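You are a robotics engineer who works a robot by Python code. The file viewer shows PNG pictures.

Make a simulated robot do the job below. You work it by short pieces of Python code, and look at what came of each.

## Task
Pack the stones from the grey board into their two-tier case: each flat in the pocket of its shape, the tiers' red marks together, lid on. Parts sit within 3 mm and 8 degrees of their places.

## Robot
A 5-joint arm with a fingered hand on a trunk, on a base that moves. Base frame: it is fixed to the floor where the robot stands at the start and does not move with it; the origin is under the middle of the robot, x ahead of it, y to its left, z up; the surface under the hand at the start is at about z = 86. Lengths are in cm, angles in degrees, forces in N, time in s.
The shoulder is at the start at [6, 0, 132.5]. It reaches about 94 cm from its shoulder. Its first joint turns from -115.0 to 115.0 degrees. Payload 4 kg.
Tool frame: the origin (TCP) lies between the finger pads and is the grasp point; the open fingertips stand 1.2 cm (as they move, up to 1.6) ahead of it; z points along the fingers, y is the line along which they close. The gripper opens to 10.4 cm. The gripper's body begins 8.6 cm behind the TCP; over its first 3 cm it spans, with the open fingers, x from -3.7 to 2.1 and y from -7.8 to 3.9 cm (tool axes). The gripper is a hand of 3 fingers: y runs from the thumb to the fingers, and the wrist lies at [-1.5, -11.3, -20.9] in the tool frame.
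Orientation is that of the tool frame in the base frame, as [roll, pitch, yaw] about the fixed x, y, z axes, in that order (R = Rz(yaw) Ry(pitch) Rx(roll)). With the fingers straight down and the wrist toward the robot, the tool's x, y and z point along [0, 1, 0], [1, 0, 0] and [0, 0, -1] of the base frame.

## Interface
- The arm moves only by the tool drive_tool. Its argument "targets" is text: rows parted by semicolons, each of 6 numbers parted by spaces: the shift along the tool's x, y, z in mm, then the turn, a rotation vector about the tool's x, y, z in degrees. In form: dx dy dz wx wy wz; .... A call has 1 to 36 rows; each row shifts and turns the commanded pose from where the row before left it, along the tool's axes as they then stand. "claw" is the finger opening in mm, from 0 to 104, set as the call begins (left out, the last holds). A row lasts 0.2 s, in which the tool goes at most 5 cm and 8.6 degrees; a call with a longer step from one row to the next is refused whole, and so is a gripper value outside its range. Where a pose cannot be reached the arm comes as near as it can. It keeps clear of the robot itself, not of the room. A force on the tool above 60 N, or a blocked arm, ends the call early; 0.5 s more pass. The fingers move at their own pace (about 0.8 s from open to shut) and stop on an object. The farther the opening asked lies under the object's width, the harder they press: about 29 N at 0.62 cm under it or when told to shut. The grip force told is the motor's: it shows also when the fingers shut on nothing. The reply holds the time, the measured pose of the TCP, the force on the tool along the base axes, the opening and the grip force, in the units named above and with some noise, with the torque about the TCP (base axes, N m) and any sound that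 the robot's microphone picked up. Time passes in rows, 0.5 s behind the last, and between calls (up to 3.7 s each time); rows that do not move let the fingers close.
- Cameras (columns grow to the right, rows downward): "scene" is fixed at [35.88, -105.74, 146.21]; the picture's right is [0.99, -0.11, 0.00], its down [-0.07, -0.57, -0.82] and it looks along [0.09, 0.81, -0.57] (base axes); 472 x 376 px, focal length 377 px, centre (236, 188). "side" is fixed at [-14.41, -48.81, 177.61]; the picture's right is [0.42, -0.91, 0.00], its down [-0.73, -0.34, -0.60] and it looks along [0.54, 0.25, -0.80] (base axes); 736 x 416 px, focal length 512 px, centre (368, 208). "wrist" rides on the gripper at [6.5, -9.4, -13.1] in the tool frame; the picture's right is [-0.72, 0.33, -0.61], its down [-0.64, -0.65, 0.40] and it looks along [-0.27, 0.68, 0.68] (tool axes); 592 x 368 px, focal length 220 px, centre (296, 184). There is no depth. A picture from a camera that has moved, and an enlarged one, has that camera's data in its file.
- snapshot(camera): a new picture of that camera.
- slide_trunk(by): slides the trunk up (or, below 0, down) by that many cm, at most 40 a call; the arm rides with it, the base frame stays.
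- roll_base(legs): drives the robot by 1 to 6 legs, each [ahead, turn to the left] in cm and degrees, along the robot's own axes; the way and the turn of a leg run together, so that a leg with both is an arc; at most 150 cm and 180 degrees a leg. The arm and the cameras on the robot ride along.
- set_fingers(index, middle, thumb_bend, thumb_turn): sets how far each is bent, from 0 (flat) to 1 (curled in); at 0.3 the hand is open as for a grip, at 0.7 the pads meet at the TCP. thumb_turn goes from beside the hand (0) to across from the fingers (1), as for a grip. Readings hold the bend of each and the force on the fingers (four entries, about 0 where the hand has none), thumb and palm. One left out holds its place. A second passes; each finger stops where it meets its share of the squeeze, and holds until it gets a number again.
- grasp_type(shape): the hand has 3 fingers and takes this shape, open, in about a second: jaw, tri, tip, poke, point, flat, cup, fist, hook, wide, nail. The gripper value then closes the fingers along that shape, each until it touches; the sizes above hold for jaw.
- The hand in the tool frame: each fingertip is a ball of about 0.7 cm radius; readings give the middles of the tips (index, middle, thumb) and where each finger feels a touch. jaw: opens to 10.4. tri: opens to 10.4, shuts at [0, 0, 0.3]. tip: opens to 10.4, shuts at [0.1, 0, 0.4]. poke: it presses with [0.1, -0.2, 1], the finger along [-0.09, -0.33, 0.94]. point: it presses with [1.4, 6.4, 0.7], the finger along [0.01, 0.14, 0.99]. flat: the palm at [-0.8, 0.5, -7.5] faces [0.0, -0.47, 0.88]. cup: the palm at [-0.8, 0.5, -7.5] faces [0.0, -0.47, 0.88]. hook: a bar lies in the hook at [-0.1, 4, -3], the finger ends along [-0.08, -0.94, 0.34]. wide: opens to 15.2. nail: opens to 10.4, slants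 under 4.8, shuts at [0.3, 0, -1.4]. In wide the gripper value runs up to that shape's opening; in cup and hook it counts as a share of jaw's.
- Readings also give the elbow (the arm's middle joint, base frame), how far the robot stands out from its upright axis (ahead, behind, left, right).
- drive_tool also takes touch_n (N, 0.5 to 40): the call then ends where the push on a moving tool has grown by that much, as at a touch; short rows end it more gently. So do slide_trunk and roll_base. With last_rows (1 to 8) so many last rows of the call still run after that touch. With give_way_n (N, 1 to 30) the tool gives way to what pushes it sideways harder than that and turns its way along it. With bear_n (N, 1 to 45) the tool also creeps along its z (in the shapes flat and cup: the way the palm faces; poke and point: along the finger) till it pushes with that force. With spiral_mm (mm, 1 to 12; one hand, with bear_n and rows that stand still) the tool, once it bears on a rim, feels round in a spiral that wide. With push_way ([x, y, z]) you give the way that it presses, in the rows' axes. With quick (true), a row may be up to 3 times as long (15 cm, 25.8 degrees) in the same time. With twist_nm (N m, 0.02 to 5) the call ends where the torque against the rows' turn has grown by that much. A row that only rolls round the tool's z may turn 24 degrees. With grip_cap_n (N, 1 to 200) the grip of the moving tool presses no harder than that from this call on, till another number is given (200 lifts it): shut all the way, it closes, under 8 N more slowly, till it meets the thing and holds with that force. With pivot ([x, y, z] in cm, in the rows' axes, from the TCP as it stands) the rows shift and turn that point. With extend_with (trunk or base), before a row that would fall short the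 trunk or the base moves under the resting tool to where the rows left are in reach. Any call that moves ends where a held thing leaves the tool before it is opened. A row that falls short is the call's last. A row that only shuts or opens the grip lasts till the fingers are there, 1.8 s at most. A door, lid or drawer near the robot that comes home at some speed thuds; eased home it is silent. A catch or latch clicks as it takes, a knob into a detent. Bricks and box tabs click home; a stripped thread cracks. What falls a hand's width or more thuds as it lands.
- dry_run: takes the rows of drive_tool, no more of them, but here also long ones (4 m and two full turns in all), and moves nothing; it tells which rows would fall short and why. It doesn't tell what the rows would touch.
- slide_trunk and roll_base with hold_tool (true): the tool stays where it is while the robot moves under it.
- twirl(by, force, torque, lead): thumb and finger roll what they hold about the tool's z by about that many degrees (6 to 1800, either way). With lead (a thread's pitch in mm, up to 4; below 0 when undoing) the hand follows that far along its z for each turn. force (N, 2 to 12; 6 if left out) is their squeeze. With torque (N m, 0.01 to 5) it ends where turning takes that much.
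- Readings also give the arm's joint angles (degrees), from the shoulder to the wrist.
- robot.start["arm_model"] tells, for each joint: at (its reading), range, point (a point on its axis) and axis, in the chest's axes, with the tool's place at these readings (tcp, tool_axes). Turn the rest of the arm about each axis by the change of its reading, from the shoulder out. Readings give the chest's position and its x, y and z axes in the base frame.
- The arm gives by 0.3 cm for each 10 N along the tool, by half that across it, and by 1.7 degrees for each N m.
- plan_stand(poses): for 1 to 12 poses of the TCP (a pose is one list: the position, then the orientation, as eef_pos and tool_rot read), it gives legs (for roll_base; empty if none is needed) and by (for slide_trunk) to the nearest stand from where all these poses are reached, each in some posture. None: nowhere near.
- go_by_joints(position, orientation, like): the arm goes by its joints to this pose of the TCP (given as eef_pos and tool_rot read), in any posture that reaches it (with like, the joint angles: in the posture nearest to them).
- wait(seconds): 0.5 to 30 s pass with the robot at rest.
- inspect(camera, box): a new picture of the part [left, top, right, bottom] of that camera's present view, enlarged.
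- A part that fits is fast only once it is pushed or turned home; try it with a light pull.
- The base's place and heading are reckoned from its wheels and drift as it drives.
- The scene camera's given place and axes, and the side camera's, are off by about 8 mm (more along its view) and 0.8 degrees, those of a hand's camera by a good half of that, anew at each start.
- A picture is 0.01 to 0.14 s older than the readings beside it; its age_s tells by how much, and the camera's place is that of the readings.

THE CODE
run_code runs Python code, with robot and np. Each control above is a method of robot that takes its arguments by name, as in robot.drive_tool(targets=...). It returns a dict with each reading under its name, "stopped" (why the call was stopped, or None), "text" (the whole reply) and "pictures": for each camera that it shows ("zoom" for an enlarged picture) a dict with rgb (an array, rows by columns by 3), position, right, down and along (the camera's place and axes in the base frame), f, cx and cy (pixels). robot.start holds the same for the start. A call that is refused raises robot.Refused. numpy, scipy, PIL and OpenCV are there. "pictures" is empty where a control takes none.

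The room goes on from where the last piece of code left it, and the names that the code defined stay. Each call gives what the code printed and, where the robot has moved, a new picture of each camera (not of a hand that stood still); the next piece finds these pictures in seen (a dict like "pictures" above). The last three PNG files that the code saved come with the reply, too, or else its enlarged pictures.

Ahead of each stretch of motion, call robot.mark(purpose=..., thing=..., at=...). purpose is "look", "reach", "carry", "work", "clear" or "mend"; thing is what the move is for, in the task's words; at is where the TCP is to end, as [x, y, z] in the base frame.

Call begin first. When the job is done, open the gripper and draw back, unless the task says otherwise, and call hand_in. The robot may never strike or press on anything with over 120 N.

Request:
begin()

```text
The code runs in /workdir/runs/start0.
time_s: 0.0
eef_pos: [59.16, 1.89, 101.99]
tool_rot: [-180.0, -0.2, 90.1]
contact_force: [-1.0, -0.3, -0.1]
moment: [-0.01, -0.02, 0.0]
gripper_width: 10.31
grip_force: 0.0
shape: jaw
bend: [0.3, 0.3, 0.3, 0.97]
finger forces: [0.0, 0.1, 0.1, 0.1, 0.0, 0.0]
fingertips: [[0.59, 5.84, 0.3], [-1.08, 5.91, 0.44], [0.02, -5.95, 0.15]]
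joint angles: [-0.4, 43.0, 0.0, 116.5, 0.0, -16.5, 0.3]
elbow: [31.74, 0.05, 154.99]
trunk travel left (down, up): [-83.8, 15.2]
robot x, y, heading: [-0.5, 0.46, -0.0]
stands out: [66.8, 28.6, 32.6, 32.6]
chest position: [-0.02, -0.07, 132.54]
chest axes: [[1.0, 0.0, 0.0], [0.0, 1.0, -0.0001], [0.0, 0.0001, 1.0]]
at 0 s; pictures: scene, wrist, side
```

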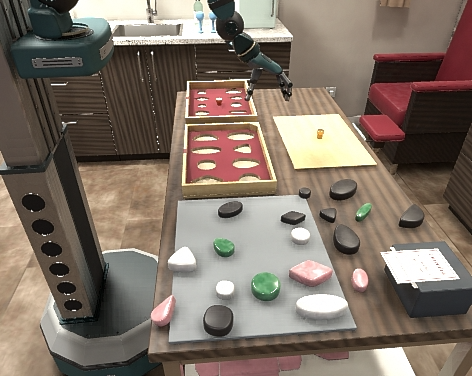

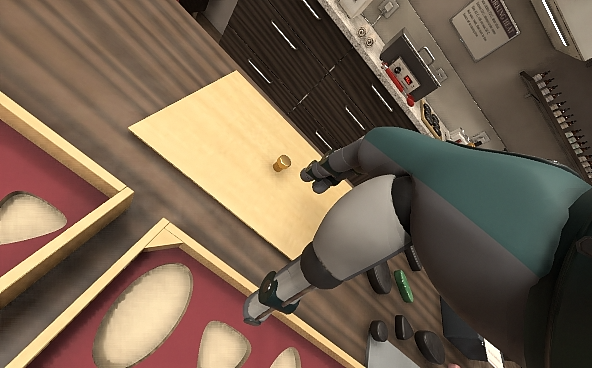

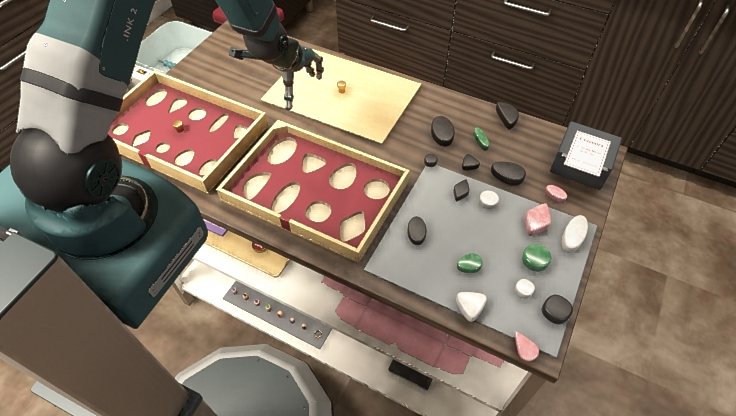

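```python
import numpy as np, cv2
from PIL import Image
print(robot.start.keys())
print(robot.start['arm_model'])
for k,v in robot.start['pictures'].items():
    print(k,{a:b for a,b in v.items() if a!='rgb'})
def zoom(cam,box,name):
    r=robot.inspect(camera=cam,box=box)
    p=r['pictures']['zoom']
    Image.fromarray(p['rgb']).save(name+'.png')
    print(name,p['rgb'].shape,{a:b for a,b in p.items() if a!='rgb'})
    return p
Z={}
Z['s_board']=zoom('side',[360,150,620,380],'s_board')
Z['s_low']=zoom('side',[210,110,420,270],'s_low')
Z['s_up']=zoom('side',[90,60,280,200],'s_up')
```

```text
dict_keys(['stopped', 'text', 'time_s', 'eef_pos', 'tool_rot', 'contact_force', 'moment', 'gripper_width', 'grip_force', 'shape', 'bend', 'finger forces', 'fingertips', 'joint angles', 'elbow', 'trunk travel left (down, up)', 'robot x, y, heading', 'stands out', 'chest position', 'chest axes', 'pictures', 'arm_model'])
{'at': [-0.39, 43.02, 0.0, 116.48, 0.0, -16.49, 0.32], 'range': [[-112.0, 112.0], [-18.0, 155.0], [0.0, 0.0], [2.0, 147.0], [0.0, 0.0], [-115.0, 115.0], [-172.0, 172.0]], 'point': [[5.99, -0.01, -9.99], [5.99, -0.01, 0.01], [12.94, 0.04, 7.45], [31.88, 0.16, 22.27], [39.35, 0.21, 12.95], [47.8, 0.27, -9.63], [52.01, 0.3, -15.23]], 'axis': [[0.0, 0.0001, -1.0], [-0.0067, 1.0, 0.0001], [0.0, 0.0, 0.0], [-0.0067, 1.0, 0.0001], [0.0, 0.0, 0.0], [-0.0067, 1.0, 0.0001], [0.6018, 0.0041, -0.7986]], 'slides': [False, False, False, False, False, False, False], 'tcp': [59.15, 1.88, -30.55], 'tool_axes': [[-0.0023, 1.0, 0.0034], [1.0, 0.0023, 0.0], [0.0, 0.0034, -1.0]]}
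scene {'position': array([  35.88, -105.74,  146.21]), 'right': array([ 0.9934, -0.1146,  0.    ]), 'down': array([-0.0656, -0.5685, -0.8201]), 'along': array([ 0.094 ,  0.8147, -0.5723]), 'f': 377.4, 'cx': 236.0, 'cy': 188.0, 'age_s': 0.081}
wrist {'position': array([ 49.81,   8.54, 115.1 ]), 'right': array([ 0.3273, -0.7203,  0.6116]), 'down': array([-0.6504, -0.6412, -0.4072]), 'along': array([ 0.6855, -0.2645, -0.6783]), 'f': 219.9, 'cx': 296.0, 'cy': 184.0, 'age_s': 0.028}
side {'position': array([-14.41, -48.81, 177.61]), 'right': array([ 0.4179, -0.9085,  0.    ]), 'down': array([-0.7294, -0.3355, -0.5962]), 'along': array([ 0.5416,  0.2491, -0.8028]), 'f': 512.1, 'cx': 368.0, 'cy': 208.0, 'age_s': 0.071}
s_board (416, 736, 3) {'position': array([-14.41, -48.81, 177.61]), 'right': array([ 0.4179, -0.9085,  0.    ]), 'down': array([-0.7294, -0.3355, -0.5962]), 'along': array([ 0.5416,  0.2491, -0.8028]), 'f': 926.2, 'cx': 147.3, 'cy': 104.9, 'age_s': 0.071}
s_low (416, 736, 3) {'position': array([-14.41, -48.81, 177.61]), 'right': array([ 0.4179, -0.9085,  0.    ]), 'down': array([-0.7294, -0.3355, -0.5962]), 'along': array([ 0.5416,  0.2491, -0.8028]), 'f': 1331.4, 'cx': 505.8, 'cy': 254.8, 'age_s': 0.071}
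s_up (416, 736, 3) {'position': array([-14.41, -48.81, 177.61]), 'right': array([ 0.4179, -0.9085,  0.    ]), 'down': array([-0.7294, -0.3355, -0.5962]), 'along': array([ 0.5416,  0.2491, -0.8028]), 'f': 1521.6, 'cx': 911.8, 'cy': 439.8, 'age_s': 0.071}
at 0 s; pictures: s_board.png, s_low.png, s_up.png
```

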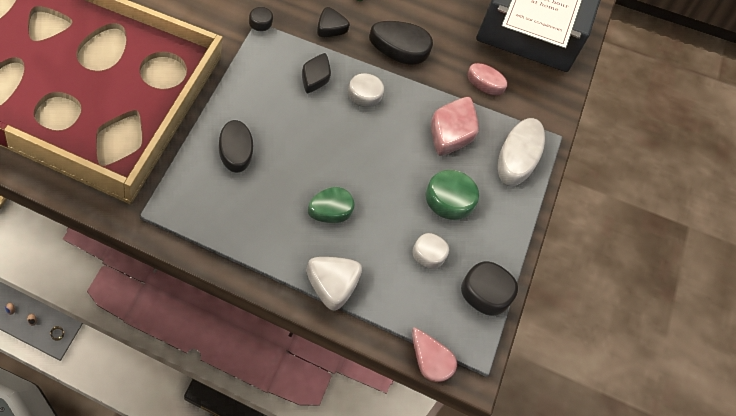

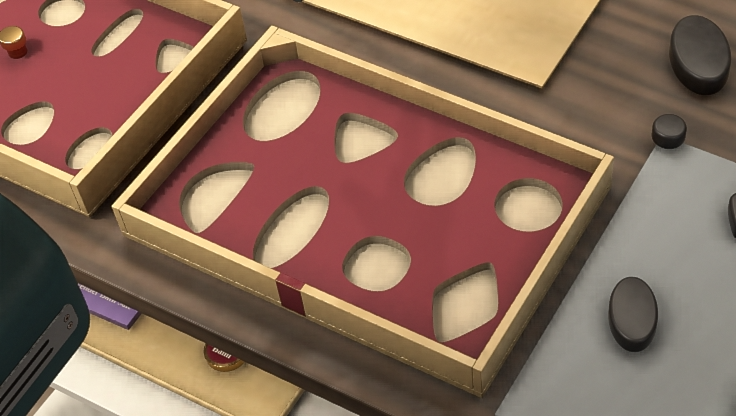

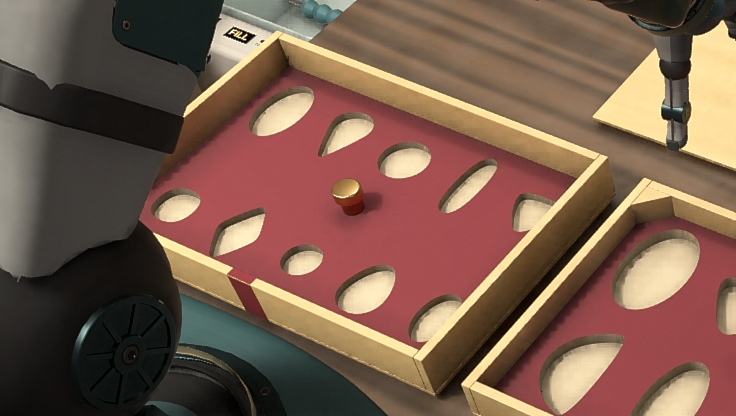

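```python
Z['card']=zoom('side',[550,115,630,195],'card')
Z['s_off']=zoom('side',[410,90,590,210],'s_off')
Z['c_board']=zoom('scene',[140,170,440,350],'c_board')
```

```text
card (416, 736, 3) {'position': array([-14.41, -48.81, 177.61]), 'right': array([ 0.4179, -0.9085,  0.    ]), 'down': array([-0.7294, -0.3355, -0.5962]), 'along': array([ 0.5416,  0.2491, -0.8028]), 'f': 2662.7, 'cx': -786.4, 'cy': 483.6, 'age_s': 0.071}
s_off (416, 736, 3) {'position': array([-14.41, -48.81, 177.61]), 'right': array([ 0.4179, -0.9085,  0.    ]), 'down': array([-0.7294, -0.3355, -0.5962]), 'along': array([ 0.5416,  0.2491, -0.8028]), 'f': 1775.2, 'cx': -89.6, 'cy': 409.1, 'age_s': 0.071}
c_board (376, 472, 3) {'position': array([  35.88, -105.74,  146.21]), 'right': array([ 0.9934, -0.1146,  0.    ]), 'down': array([-0.0656, -0.5685, -0.8201]), 'along': array([ 0.094 ,  0.8147, -0.5723]), 'f': 593.7, 'cx': 151.0, 'cy': 80.2, 'age_s': 0.081}
at 0 s; pictures: card.png, s_off.png, c_board.png
```

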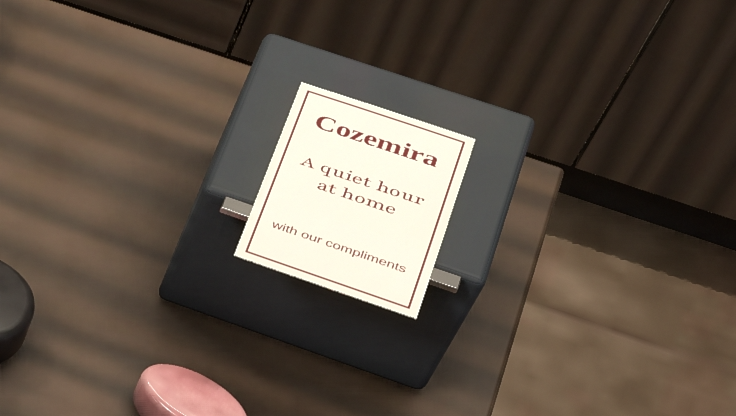

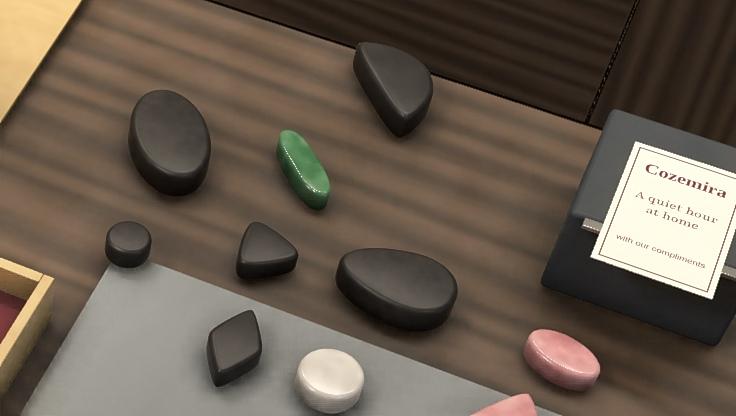

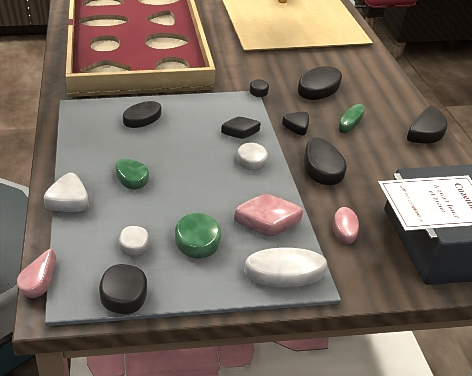

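```python
Z['c_low']=zoom('scene',[172,110,292,205],'c_low')
Z['c_up']=zoom('scene',[178,68,268,130],'c_up')
Z['c_lid']=zoom('scene',[265,95,385,185],'c_lid')
```

```text
c_low (376, 472, 3) {'position': array([  35.88, -105.74,  146.21]), 'right': array([ 0.9934, -0.1146,  0.    ]), 'down': array([-0.0656, -0.5685, -0.8201]), 'along': array([ 0.094 ,  0.8147, -0.5723]), 'f': 1484.4, 'cx': 251.7, 'cy': 308.0, 'age_s': 0.081}
c_up (376, 472, 3) {'position': array([  35.88, -105.74,  146.21]), 'right': array([ 0.9934, -0.1146,  0.    ]), 'down': array([-0.0656, -0.5685, -0.8201]), 'along': array([ 0.094 ,  0.8147, -0.5723]), 'f': 1979.1, 'cx': 304.2, 'cy': 654.8, 'age_s': 0.081}
c_lid (376, 472, 3) {'position': array([  35.88, -105.74,  146.21]), 'right': array([ 0.9934, -0.1146,  0.    ]), 'down': array([-0.0656, -0.5685, -0.8201]), 'along': array([ 0.094 ,  0.8147, -0.5723]), 'f': 1484.4, 'cx': -114.1, 'cy': 376.8, 'age_s': 0.081}
at 0 s; pictures: c_low.png, c_up.png, c_lid.png
```

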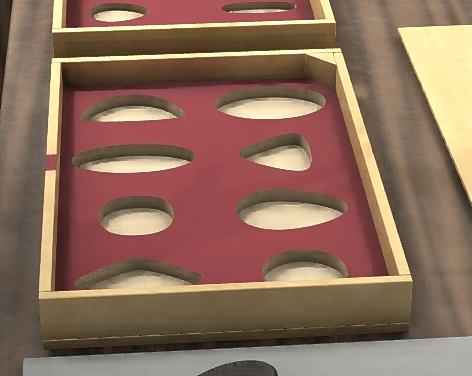

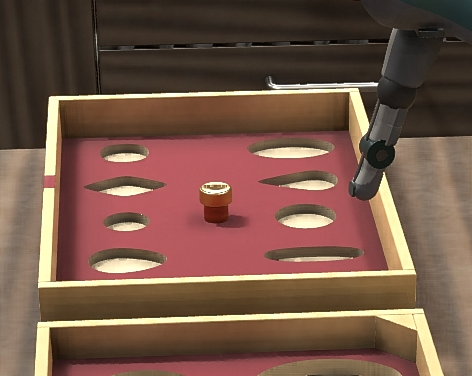

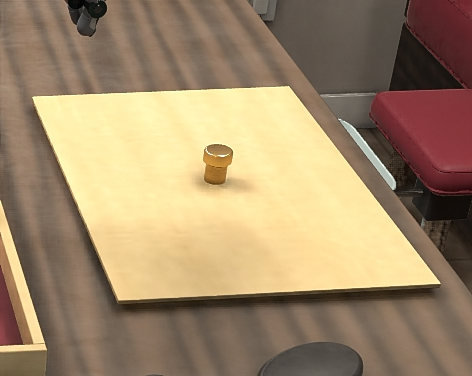

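```python
import time, os, pickle
print(os.cpu_count())
SZ={'side':(736,416),'scene':(472,376),'wrist':(592,368)}
F0={'side':512.1,'scene':377.4,'wrist':219.9}
def mosaic(cam,box=None,k=6):
    W,H=SZ[cam]
    if box is None: box=[0,0,W,H]
    l,t,r,b=[float(v) for v in box]
    l=max(0,l);t=max(0,t);r=min(W,r);b=min(H,b)
    tw,th=W/k,H/k
    nx=max(1,int(np.ceil((r-l)/(tw-2)-1e-6))); ny=max(1,int(np.ceil((b-t)/(th-2)-1e-6)))
    l=int(l);t=int(t)
    OW,OH=int((r-l)*k),int((b-t)*k)
    out=np.zeros((OH,OW,3),np.uint8)
    f=F0[cam]*k; cx=(W/2-l)*k; cy=(H/2-t)*k
    for j in range(ny):
        for i in range(nx):
            x0=min(max(l-0.5+i*(tw-2),0),W-tw); y0=min(max(t-0.5+j*(th-2),0),H-th)
            p=robot.inspect(camera=cam,box=[x0,y0,x0+tw,y0+th])['pictures']['zoom']
            s=f/p['f']
            M=np.array([[s,0,cx-0.5-s*(p['cx']-0.5)],[0,s,cy-0.5-s*(p['cy']-0.5)]])
            im=cv2.warpAffine(p['rgb'],M,(OW,OH),flags=cv2.INTER_LINEAR)
            m=np.zeros(p['rgb'].shape[:2],np.uint8); m[2:-2,2:-2]=255
            m=cv2.warpAffine(m,M,(OW,OH),flags=cv2.INTER_NEAREST)
            out[m>0]=im[m>0]
    d={a:b for a,b in p.items()}
    d.update(rgb=out,f=f,cx=cx,cy=cy,cam=cam,k=k)
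    return d
t0=time.time()
M0={}
M0['side']=mosaic('side',[90,30,640,390]); print(time.time()-t0)
M0['scene']=mosaic('scene',[140,60,472,376]); print(time.time()-t0)
M0['wrist']=mosaic('wrist',[0,40,520,368],k=4); print(time.time()-t0)
for k,v in M0.items():
    print(k,v['rgb'].shape,v['f'],v['cx'],v['cy'])
    Image.fromarray(v['rgb']).save(f'm0_{k}.png')
pickle.dump(M0,open('M0.pkl','wb'))
```

```text
2
37.2071635723114
61.481486558914185
74.51514482498169
side (2160, 3300, 3) 3072.6000000000004 1668.0 1068.0
scene (1896, 1992, 3) 2264.3999999999996 576.0 768.0
wrist (1312, 2080, 3) 879.6 1184.0 576.0
at 0 s; pictures: m0_scene.png
```

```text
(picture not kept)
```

```python
Image.fromarray(M0['side']['rgb'][0:1450,0:2000]).save('a.png')
Image.fromarray(M0['side']['rgb'][380:2160,1600:3300]).save('b.png')
Image.fromarray(M0['wrist']['rgb'][:,0:1900]).save('c.png')
```

```text
at 0 s; pictures: a.png, b.png, c.png
```

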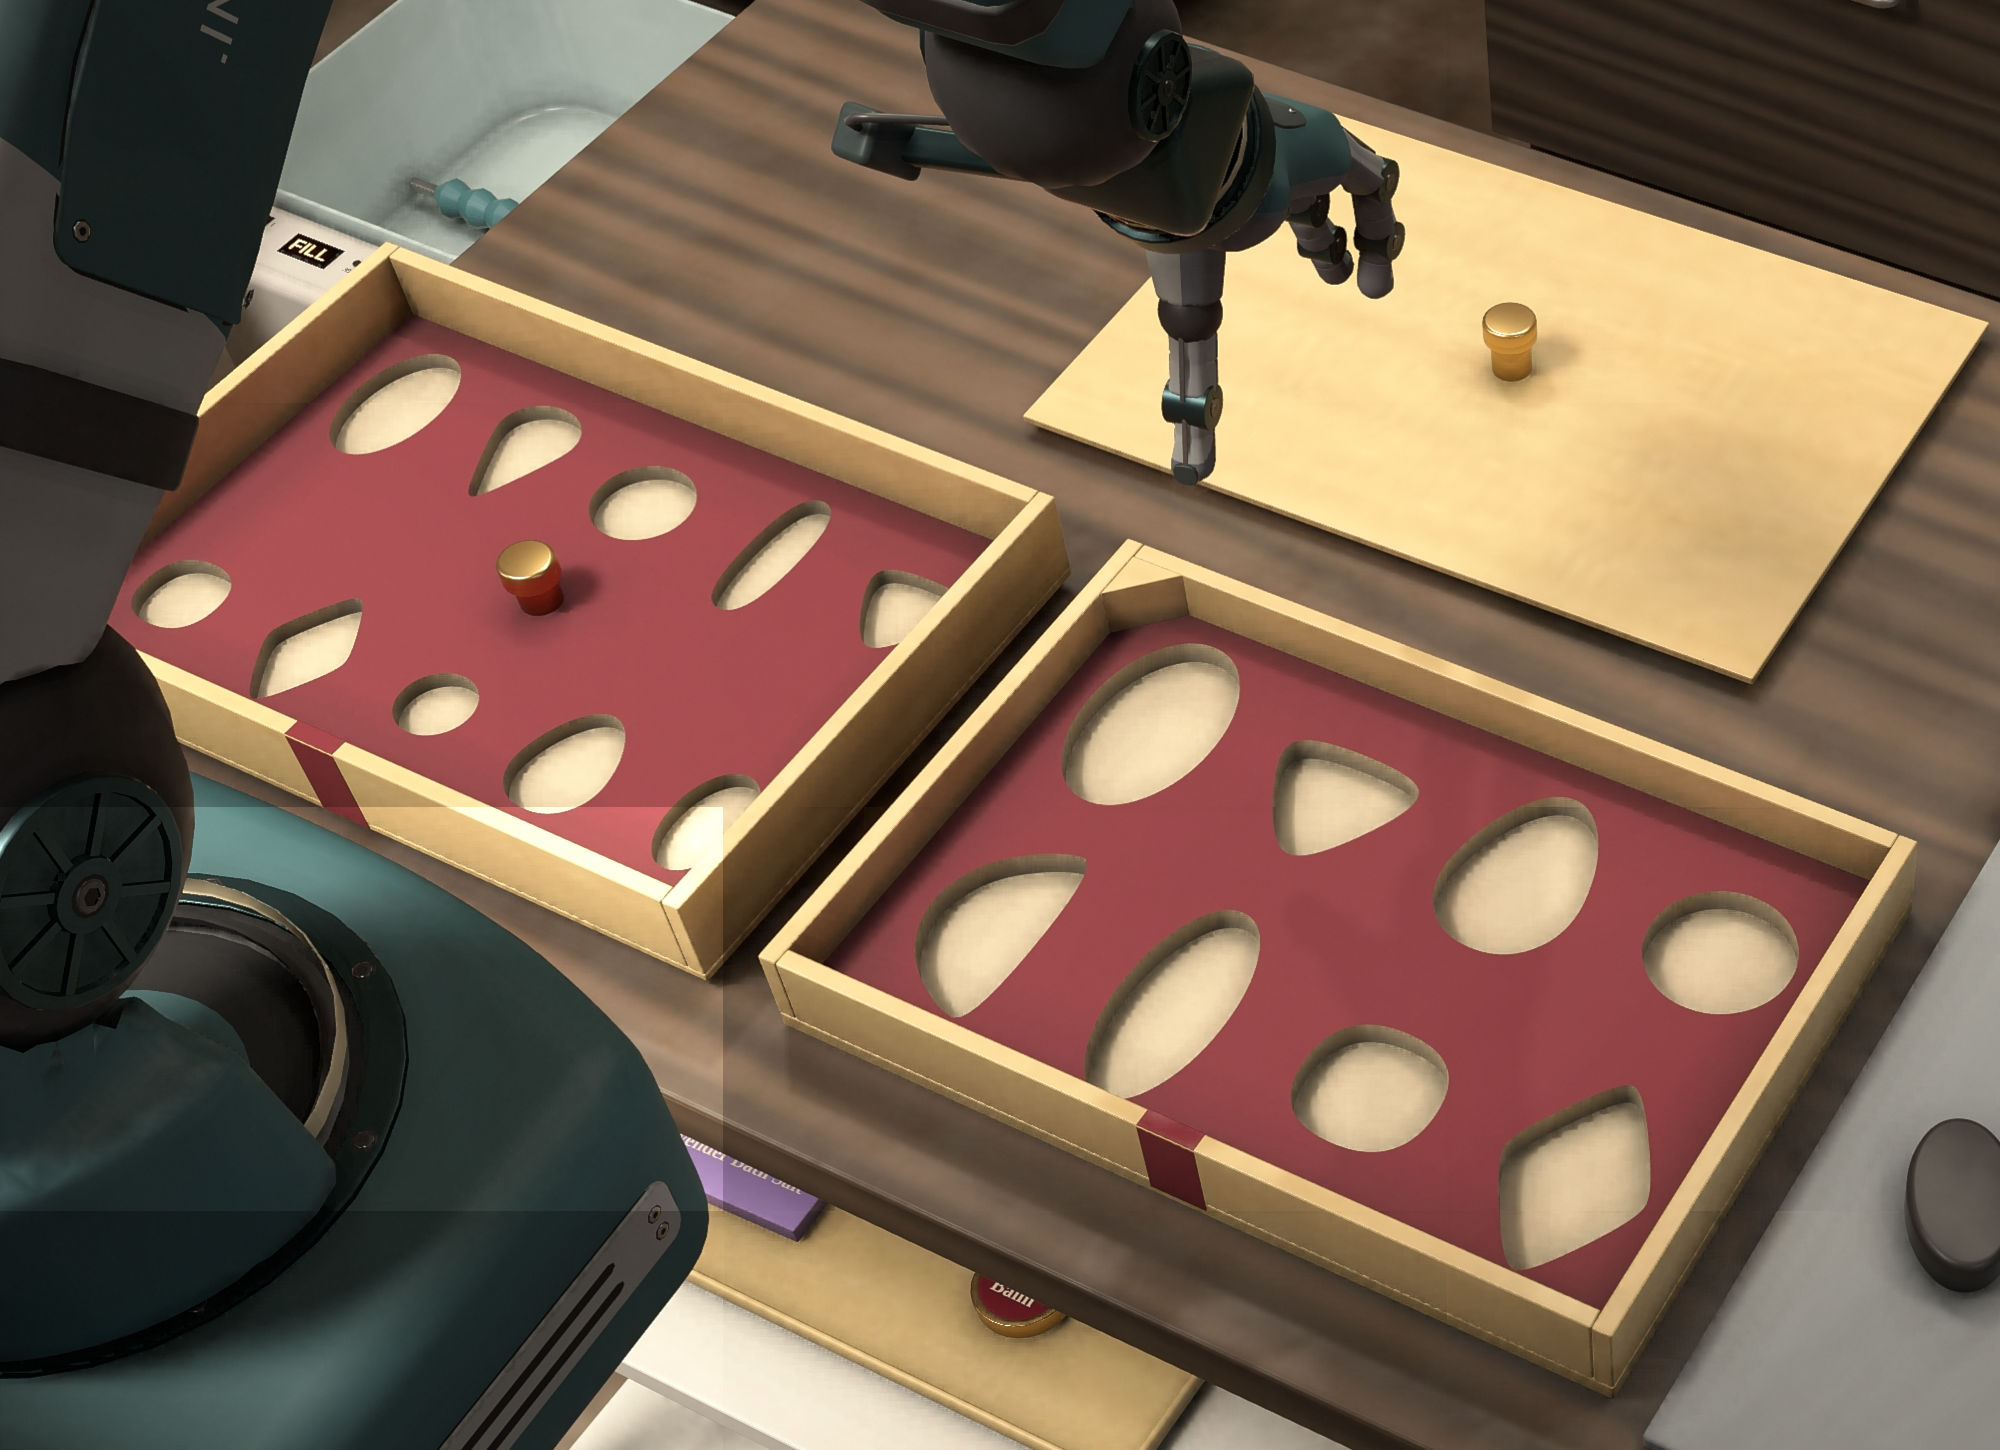

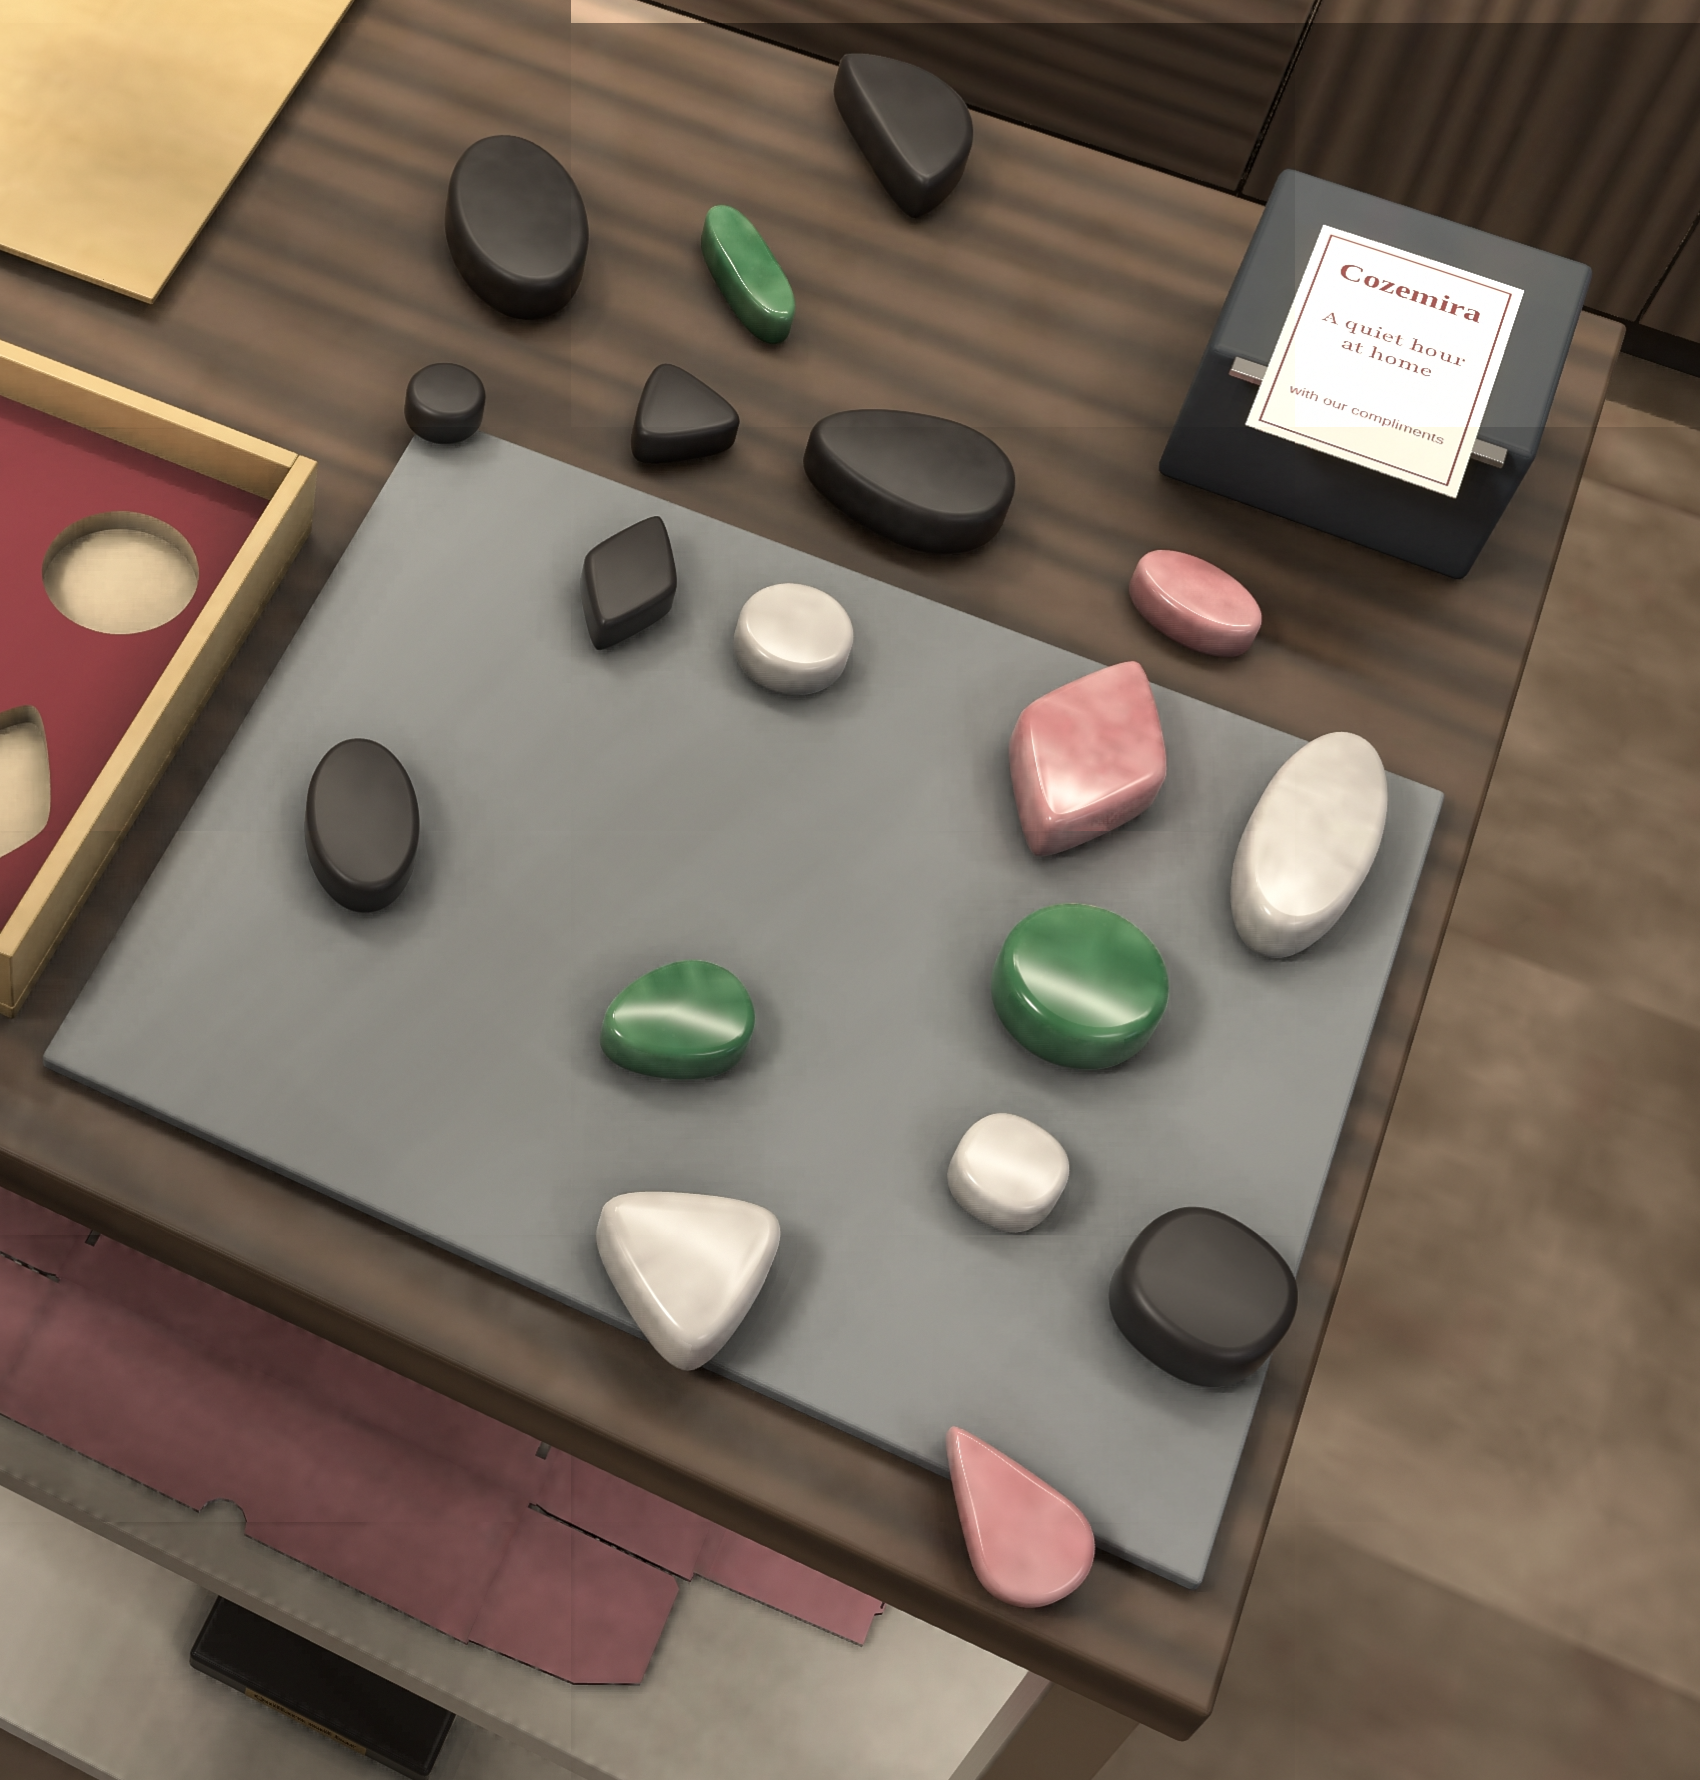

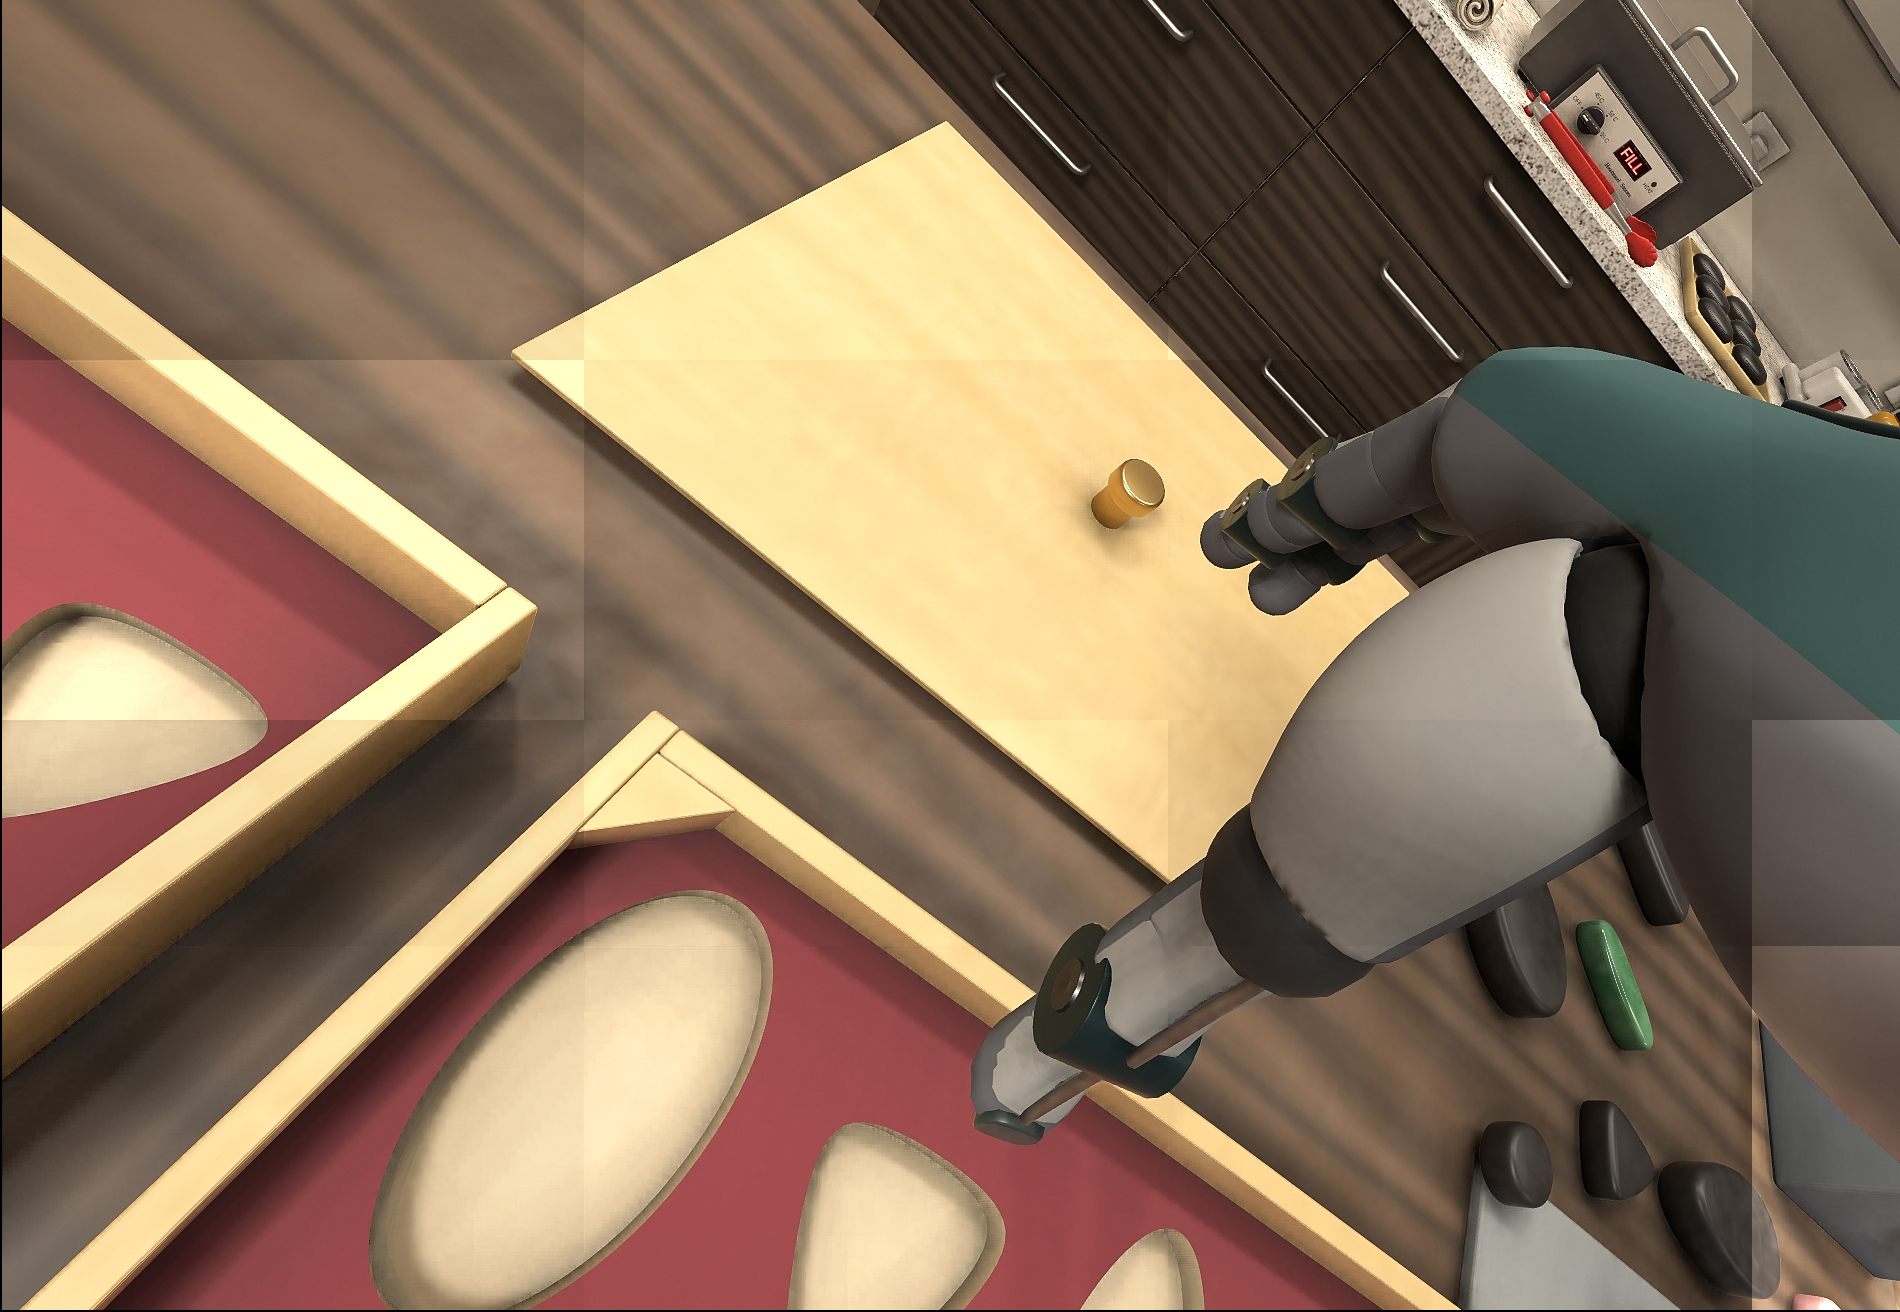

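```python
lib=r'''
import numpy as np, cv2
from PIL import Image, ImageDraw
from scipy.spatial.transform import Rotation as Rot
from scipy.optimize import least_squares
from scipy import ndimage as ndi
def rpy2R(r): return Rot.from_euler('xyz',r,degrees=True).as_matrix()
def R2rpy(R): return Rot.from_matrix(R).as_euler('xyz',degrees=True)
def rv2R(v): return Rot.from_rotvec(np.radians(v)).as_matrix()
def R2rv(R): return np.degrees(Rot.from_matrix(R).as_rotvec())
def Rz(a): return rv2R([0,0,a])
def wrap(a,m=360.): return (a+m/2)%m-m/2
def ortho(R):
    u,s,vt=np.linalg.svd(R); return u@vt
class Cam:
    def __init__(s,pic,corr=None):
        s.pic=pic; s.rgb=pic['rgb']; s.f=pic['f']; s.cx=pic['cx']; s.cy=pic['cy']
        s.R0=ortho(np.array([pic['right'],pic['down'],pic['along']]).T); s.p0=np.array(pic['position'],float)
        s.set(np.zeros(6) if corr is None else corr)
    def set(s,c):
        s.R=s.R0@rv2R(c[3:6]); s.p=s.p0+s.R0@np.asarray(c[:3]); return s
    def proj(s,X):
        Y=(np.asarray(X,float)-s.p)@s.R
        return np.stack([s.cx+s.f*Y[...,0]/Y[...,2],s.cy+s.f*Y[...,1]/Y[...,2]],-1)
    def ray(s,uv):
        uv=np.asarray(uv,float)
        d=np.stack([(uv[...,0]-s.cx)/s.f,(uv[...,1]-s.cy)/s.f,np.ones(uv.shape[:-1])],-1)@s.R.T
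        return d/np.linalg.norm(d,axis=-1,keepdims=True)
    def onz(s,uv,z):
        d=s.ray(uv); return s.p+d*((z-s.p[2])/d[...,2])[...,None]
    def sample(s,uv,img=None):
        img=s.rgb if img is None else img
        uv=np.asarray(uv,np.float32)
        return cv2.remap(img,uv[...,0]-0.5,uv[...,1]-0.5,cv2.INTER_LINEAR)
    def top(s,x0,x1,y0,y1,z,ppc=20):
        # picture up = +x, picture right = -y
        ys=y1-(np.arange(int((y1-y0)*ppc))+.5)/ppc; xs=x1-(np.arange(int((x1-x0)*ppc))+.5)/ppc
        Y,X=np.meshgrid(ys,xs); return s.sample(s.proj(np.stack([X,Y,np.full_like(X,z)],-1)))
def rect(cx,cy,a,hx,hy,z):
    P=np.array([[-hx,-hy,0],[hx,-hy,0],[hx,hy,0],[-hx,hy,0]])@Rz(a).T
    return P+[cx,cy,z]
'''
open('lib.py','w').write(lib); exec(lib)
C={k:Cam(v) for k,v in M0.items()}
s=1992/1971
obs={'scene':{'low0':(248,736),'low1':(812,710),'low3':(268,376),'low2':(705,368),'up0':(270,339),'up1':(696,325),'up3':(281,128),'up2':(632,119),
 'lid0':(920,645),'lid1':(1406,621),'lid3':(790,337),'lid2':(1179,321),'bd0':(170,1673),'bd1':(1285,1588),'bd3':(226,837),'klid':(1072,417),'kup':(469,231),
 'card3':(1428,1142),'card2':(1767,1121),'card1':(1897,1298),'card0':(1530,1326),'th':(637,229),'mi':(873,230)},
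 'side':{'low0':(1616,1336),'low1':(1916,843),'low3':(759,957),'low2':(1130,539),'up0':(680,911),'up1':(1054,498),'up2':(390,242),'lid0':(1752,679),'lid1':(1987,322),'lid3':(1024,416),
 'klid':(1510,320),'kup':(526,560),'th':(1193,461),'mi':(1376,279),'ix':(1335,265)},
 'wrist':{'up1':(537,607),'low2':(655,710),'lid3':(512,352),'lid2':(947,121),'klid':(1142,483),'ix':(1229,540),'mi':(1277,587),'th':(1022,1078)}}
obs['scene']={k:(v[0]*s,v[1]*s) for k,v in obs['scene'].items()}
for k,v in {'bd0':(1202,1583),'bd1':(1443,793),'bd3':(44,1056),'card3':(1246,425),'card2':(1323,225),'card1':(1524,291),'card0':(1458,497)}.items(): obs['side'][k]=(v[0]+1600,v[1]+380)
st=robot.start; Rt=rpy2R(st['tool_rot']); tips=np.array(st['fingertips'])@Rt.T+st['eef_pos']
def unpack(x):
    P={}
    for i,n in enumerate(['low','up','lid','bd','card']):
        q=x[18+6*i:24+6*i]
        for j,p in enumerate(rect(*q)): P[n+str(j)]=p
    P['klid']=np.r_[x[30:32],x[48]]; P['kup']=np.r_[x[24:26],x[49]]
    P['ix'],P['mi'],P['th']=tips
    return P
cams=['scene','side','wrist']
def res(x,pr=False):
    P=unpack(x); r=[]
    for i,c in enumerate(cams):
        C[c].set(x[6*i:6*i+6])
        k=1 if c!='wrist' else .6
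        r+=list(x[6*i:6*i+6]/(k*np.array([.6,.6,1.0,.6,.6,.6])))
        for n,uv in obs[c].items():
            e=C[c].proj(P[n])-uv
            if pr: print(c,n,e.round(1),end='; ')
            r+=list(e/((4 if c!='wrist' else 8) if n in('ix','mi','th') else 1.5))
    return np.array(r)
x0=np.r_[np.zeros(18),42,-12,0,11,16,90, 42,22,0,11,16,90, 70,-5,0,11,16,87, 45,-50,0,15,20,86.5, 75,-65,0,5,4,93, 90,90]
sol=least_squares(res,x0); x=sol.x; res(x,True)
np.set_printoptions(suppress=True,precision=2,linewidth=160)
print(); print(x[:18].reshape(3,6)); print(x[18:48].reshape(5,6)); print(x[48:])
print(np.sqrt(np.diag(np.linalg.inv(sol.jac.T@sol.jac)))[18:48].reshape(5,6))
xb=x.copy()
```

```text
scene low0 [-0.9  1.7]; scene low1 [-1.6  2.9]; scene low3 [0.4 2.9]; scene low2 [-1.5 -3.5]; scene up0 [-1.3  1. ]; scene up1 [0.2 1.5]; scene up3 [ 0.7 -0.6]; scene up2 [-0.4 -0.4]; scene lid0 [ 0.2 -1.7]; scene lid1 [ 0.4 -1.8]; scene lid3 [0.9 0.2]; scene lid2 [-0.3  1.5]; scene bd0 [ 0.8 -1.5]; scene bd1 [0.2 1.6]; scene bd3 [ 1.1 -2.6]; scene klid [0.1 1. ]; scene kup [ 0.7 -1.5]; scene card3 [-0.4 -0.6]; scene card2 [-1.  -0.3]; scene card1 [1.4 1.9]; scene card0 [ 0.  -1.2]; scene th [-0.1 -2.7]; scene mi [-1.7 -0.3]; side low0 [-2.2 -0.4]; side low1 [ 1.5 -3. ]; side low3 [ 1.8 -0.4]; side low2 [-1.5 -1.2]; side up0 [-0.7 -0.8]; side up1 [ 0.7 -1.3]; side up2 [-0.6  0.9]; side lid0 [0.6 0.9]; side lid1 [0.8 0.3]; side lid3 [-0.9  0.6]; side klid [-0.9 -0.1]; side kup [1.2 0.7]; side th [0.7 0.5]; side mi [-0.2  2.1]; side ix [1.1 2.2]; side bd0 [0.4 0.2]; side bd1 [-0.5  0. ]; side bd3 [0.2 2.7]; side card3 [ 1.7 -0.3]; side card2 [-0.2  0.5]; side card1 [-1.  -0.2]; side card0 [-0.6  0.2]; wrist up1 [-0.3  0.1]; wrist low2 [0.1 0.3]; wrist lid3 [ 0.  -0.3]; wrist lid2 [-0.3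  1. ]; wrist klid [ 0.6 -0.5]; wrist ix [ 0.8 -0.4]; wrist mi [-1.6 -1.5]; wrist th [ 1.7 -3.9]; 
[[ 0.33  0.43  1.56 -0.28  0.56  0.12]
 [-0.13 -0.04 -1.12 -0.39 -0.24 -0.16]
 [ 0.06  0.14  0.46 -0.5   0.   -0.33]]
[[ 45.51  -7.47  -2.31  12.21  17.64  90.34]
 [ 47.06  31.12  -2.31  12.22  17.51  91.1 ]
 [ 77.57   1.99  -1.52  12.24  17.68  86.94]
 [ 47.04 -46.86  -2.29  16.43  19.97  86.48]
 [ 75.96 -60.64  -2.13   5.7    3.79  93.39]]
[89.7 90.3]
[[0.1  0.1  0.2  0.07 0.1  0.13]
 [0.14 0.21 0.21 0.07 0.11 0.14]
 [0.15 0.11 0.21 0.07 0.1  0.15]
 [0.19 0.26 0.19 0.1  0.11 0.16]
 [0.26 0.33 0.25 0.04 0.03 0.14]]
at 0 s; pictures: none, as the robot has not moved
```

```python
def redness(rgb):
    f=rgb.astype(np.float32)+3
    return (f[...,1]/f[...,0]).astype(np.float32)
G={k:redness(C[k].rgb) for k in C}
def topimg(c,img,x0,x1,y0,y1,z,ppc=20):
    ys=y1-(np.arange(int((y1-y0)*ppc))+.5)/ppc; xs=x1-(np.arange(int((x1-x0)*ppc))+.5)/ppc
    Y,X=np.meshgrid(ys,xs); return c.sample(c.proj(np.stack([X,Y,np.full_like(X,z)],-1)),img)
for nm,b in [('low',(37,55,-16,6)),('up',(39,56,22,42))]:
    out=[]
    for z in np.arange(86.5,89.5,0.1):
        a=topimg(C['side'],G['side'],*b,z)>0.55; c=topimg(C['scene'],G['scene'],*b,z)>0.55
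        out.append((round((a^c).mean(),4),round(z,2)))
    print(nm,sorted(out)[:3])
im=np.vstack([C['side'].top(31,62,-28,51,87.7,20),C['scene'].top(31,62,-28,51,87.7,20)])
Image.fromarray(im).save('a.png')
im=np.hstack([C['side'].top(24,92,-70,-22,88.2,16),C['scene'].top(24,92,-70,-22,88.2,16)])
Image.fromarray(im).save('b.png')
```

```text
low [(np.float64(0.0266), np.float64(87.6)), (np.float64(0.031), np.float64(87.7)), (np.float64(0.0365), np.float64(87.5))]
up [(np.float64(0.0695), np.float64(87.7)), (np.float64(0.073), np.float64(87.6)), (np.float64(0.0752), np.float64(87.8))]
at 0 s; pictures: a.png, b.png
```

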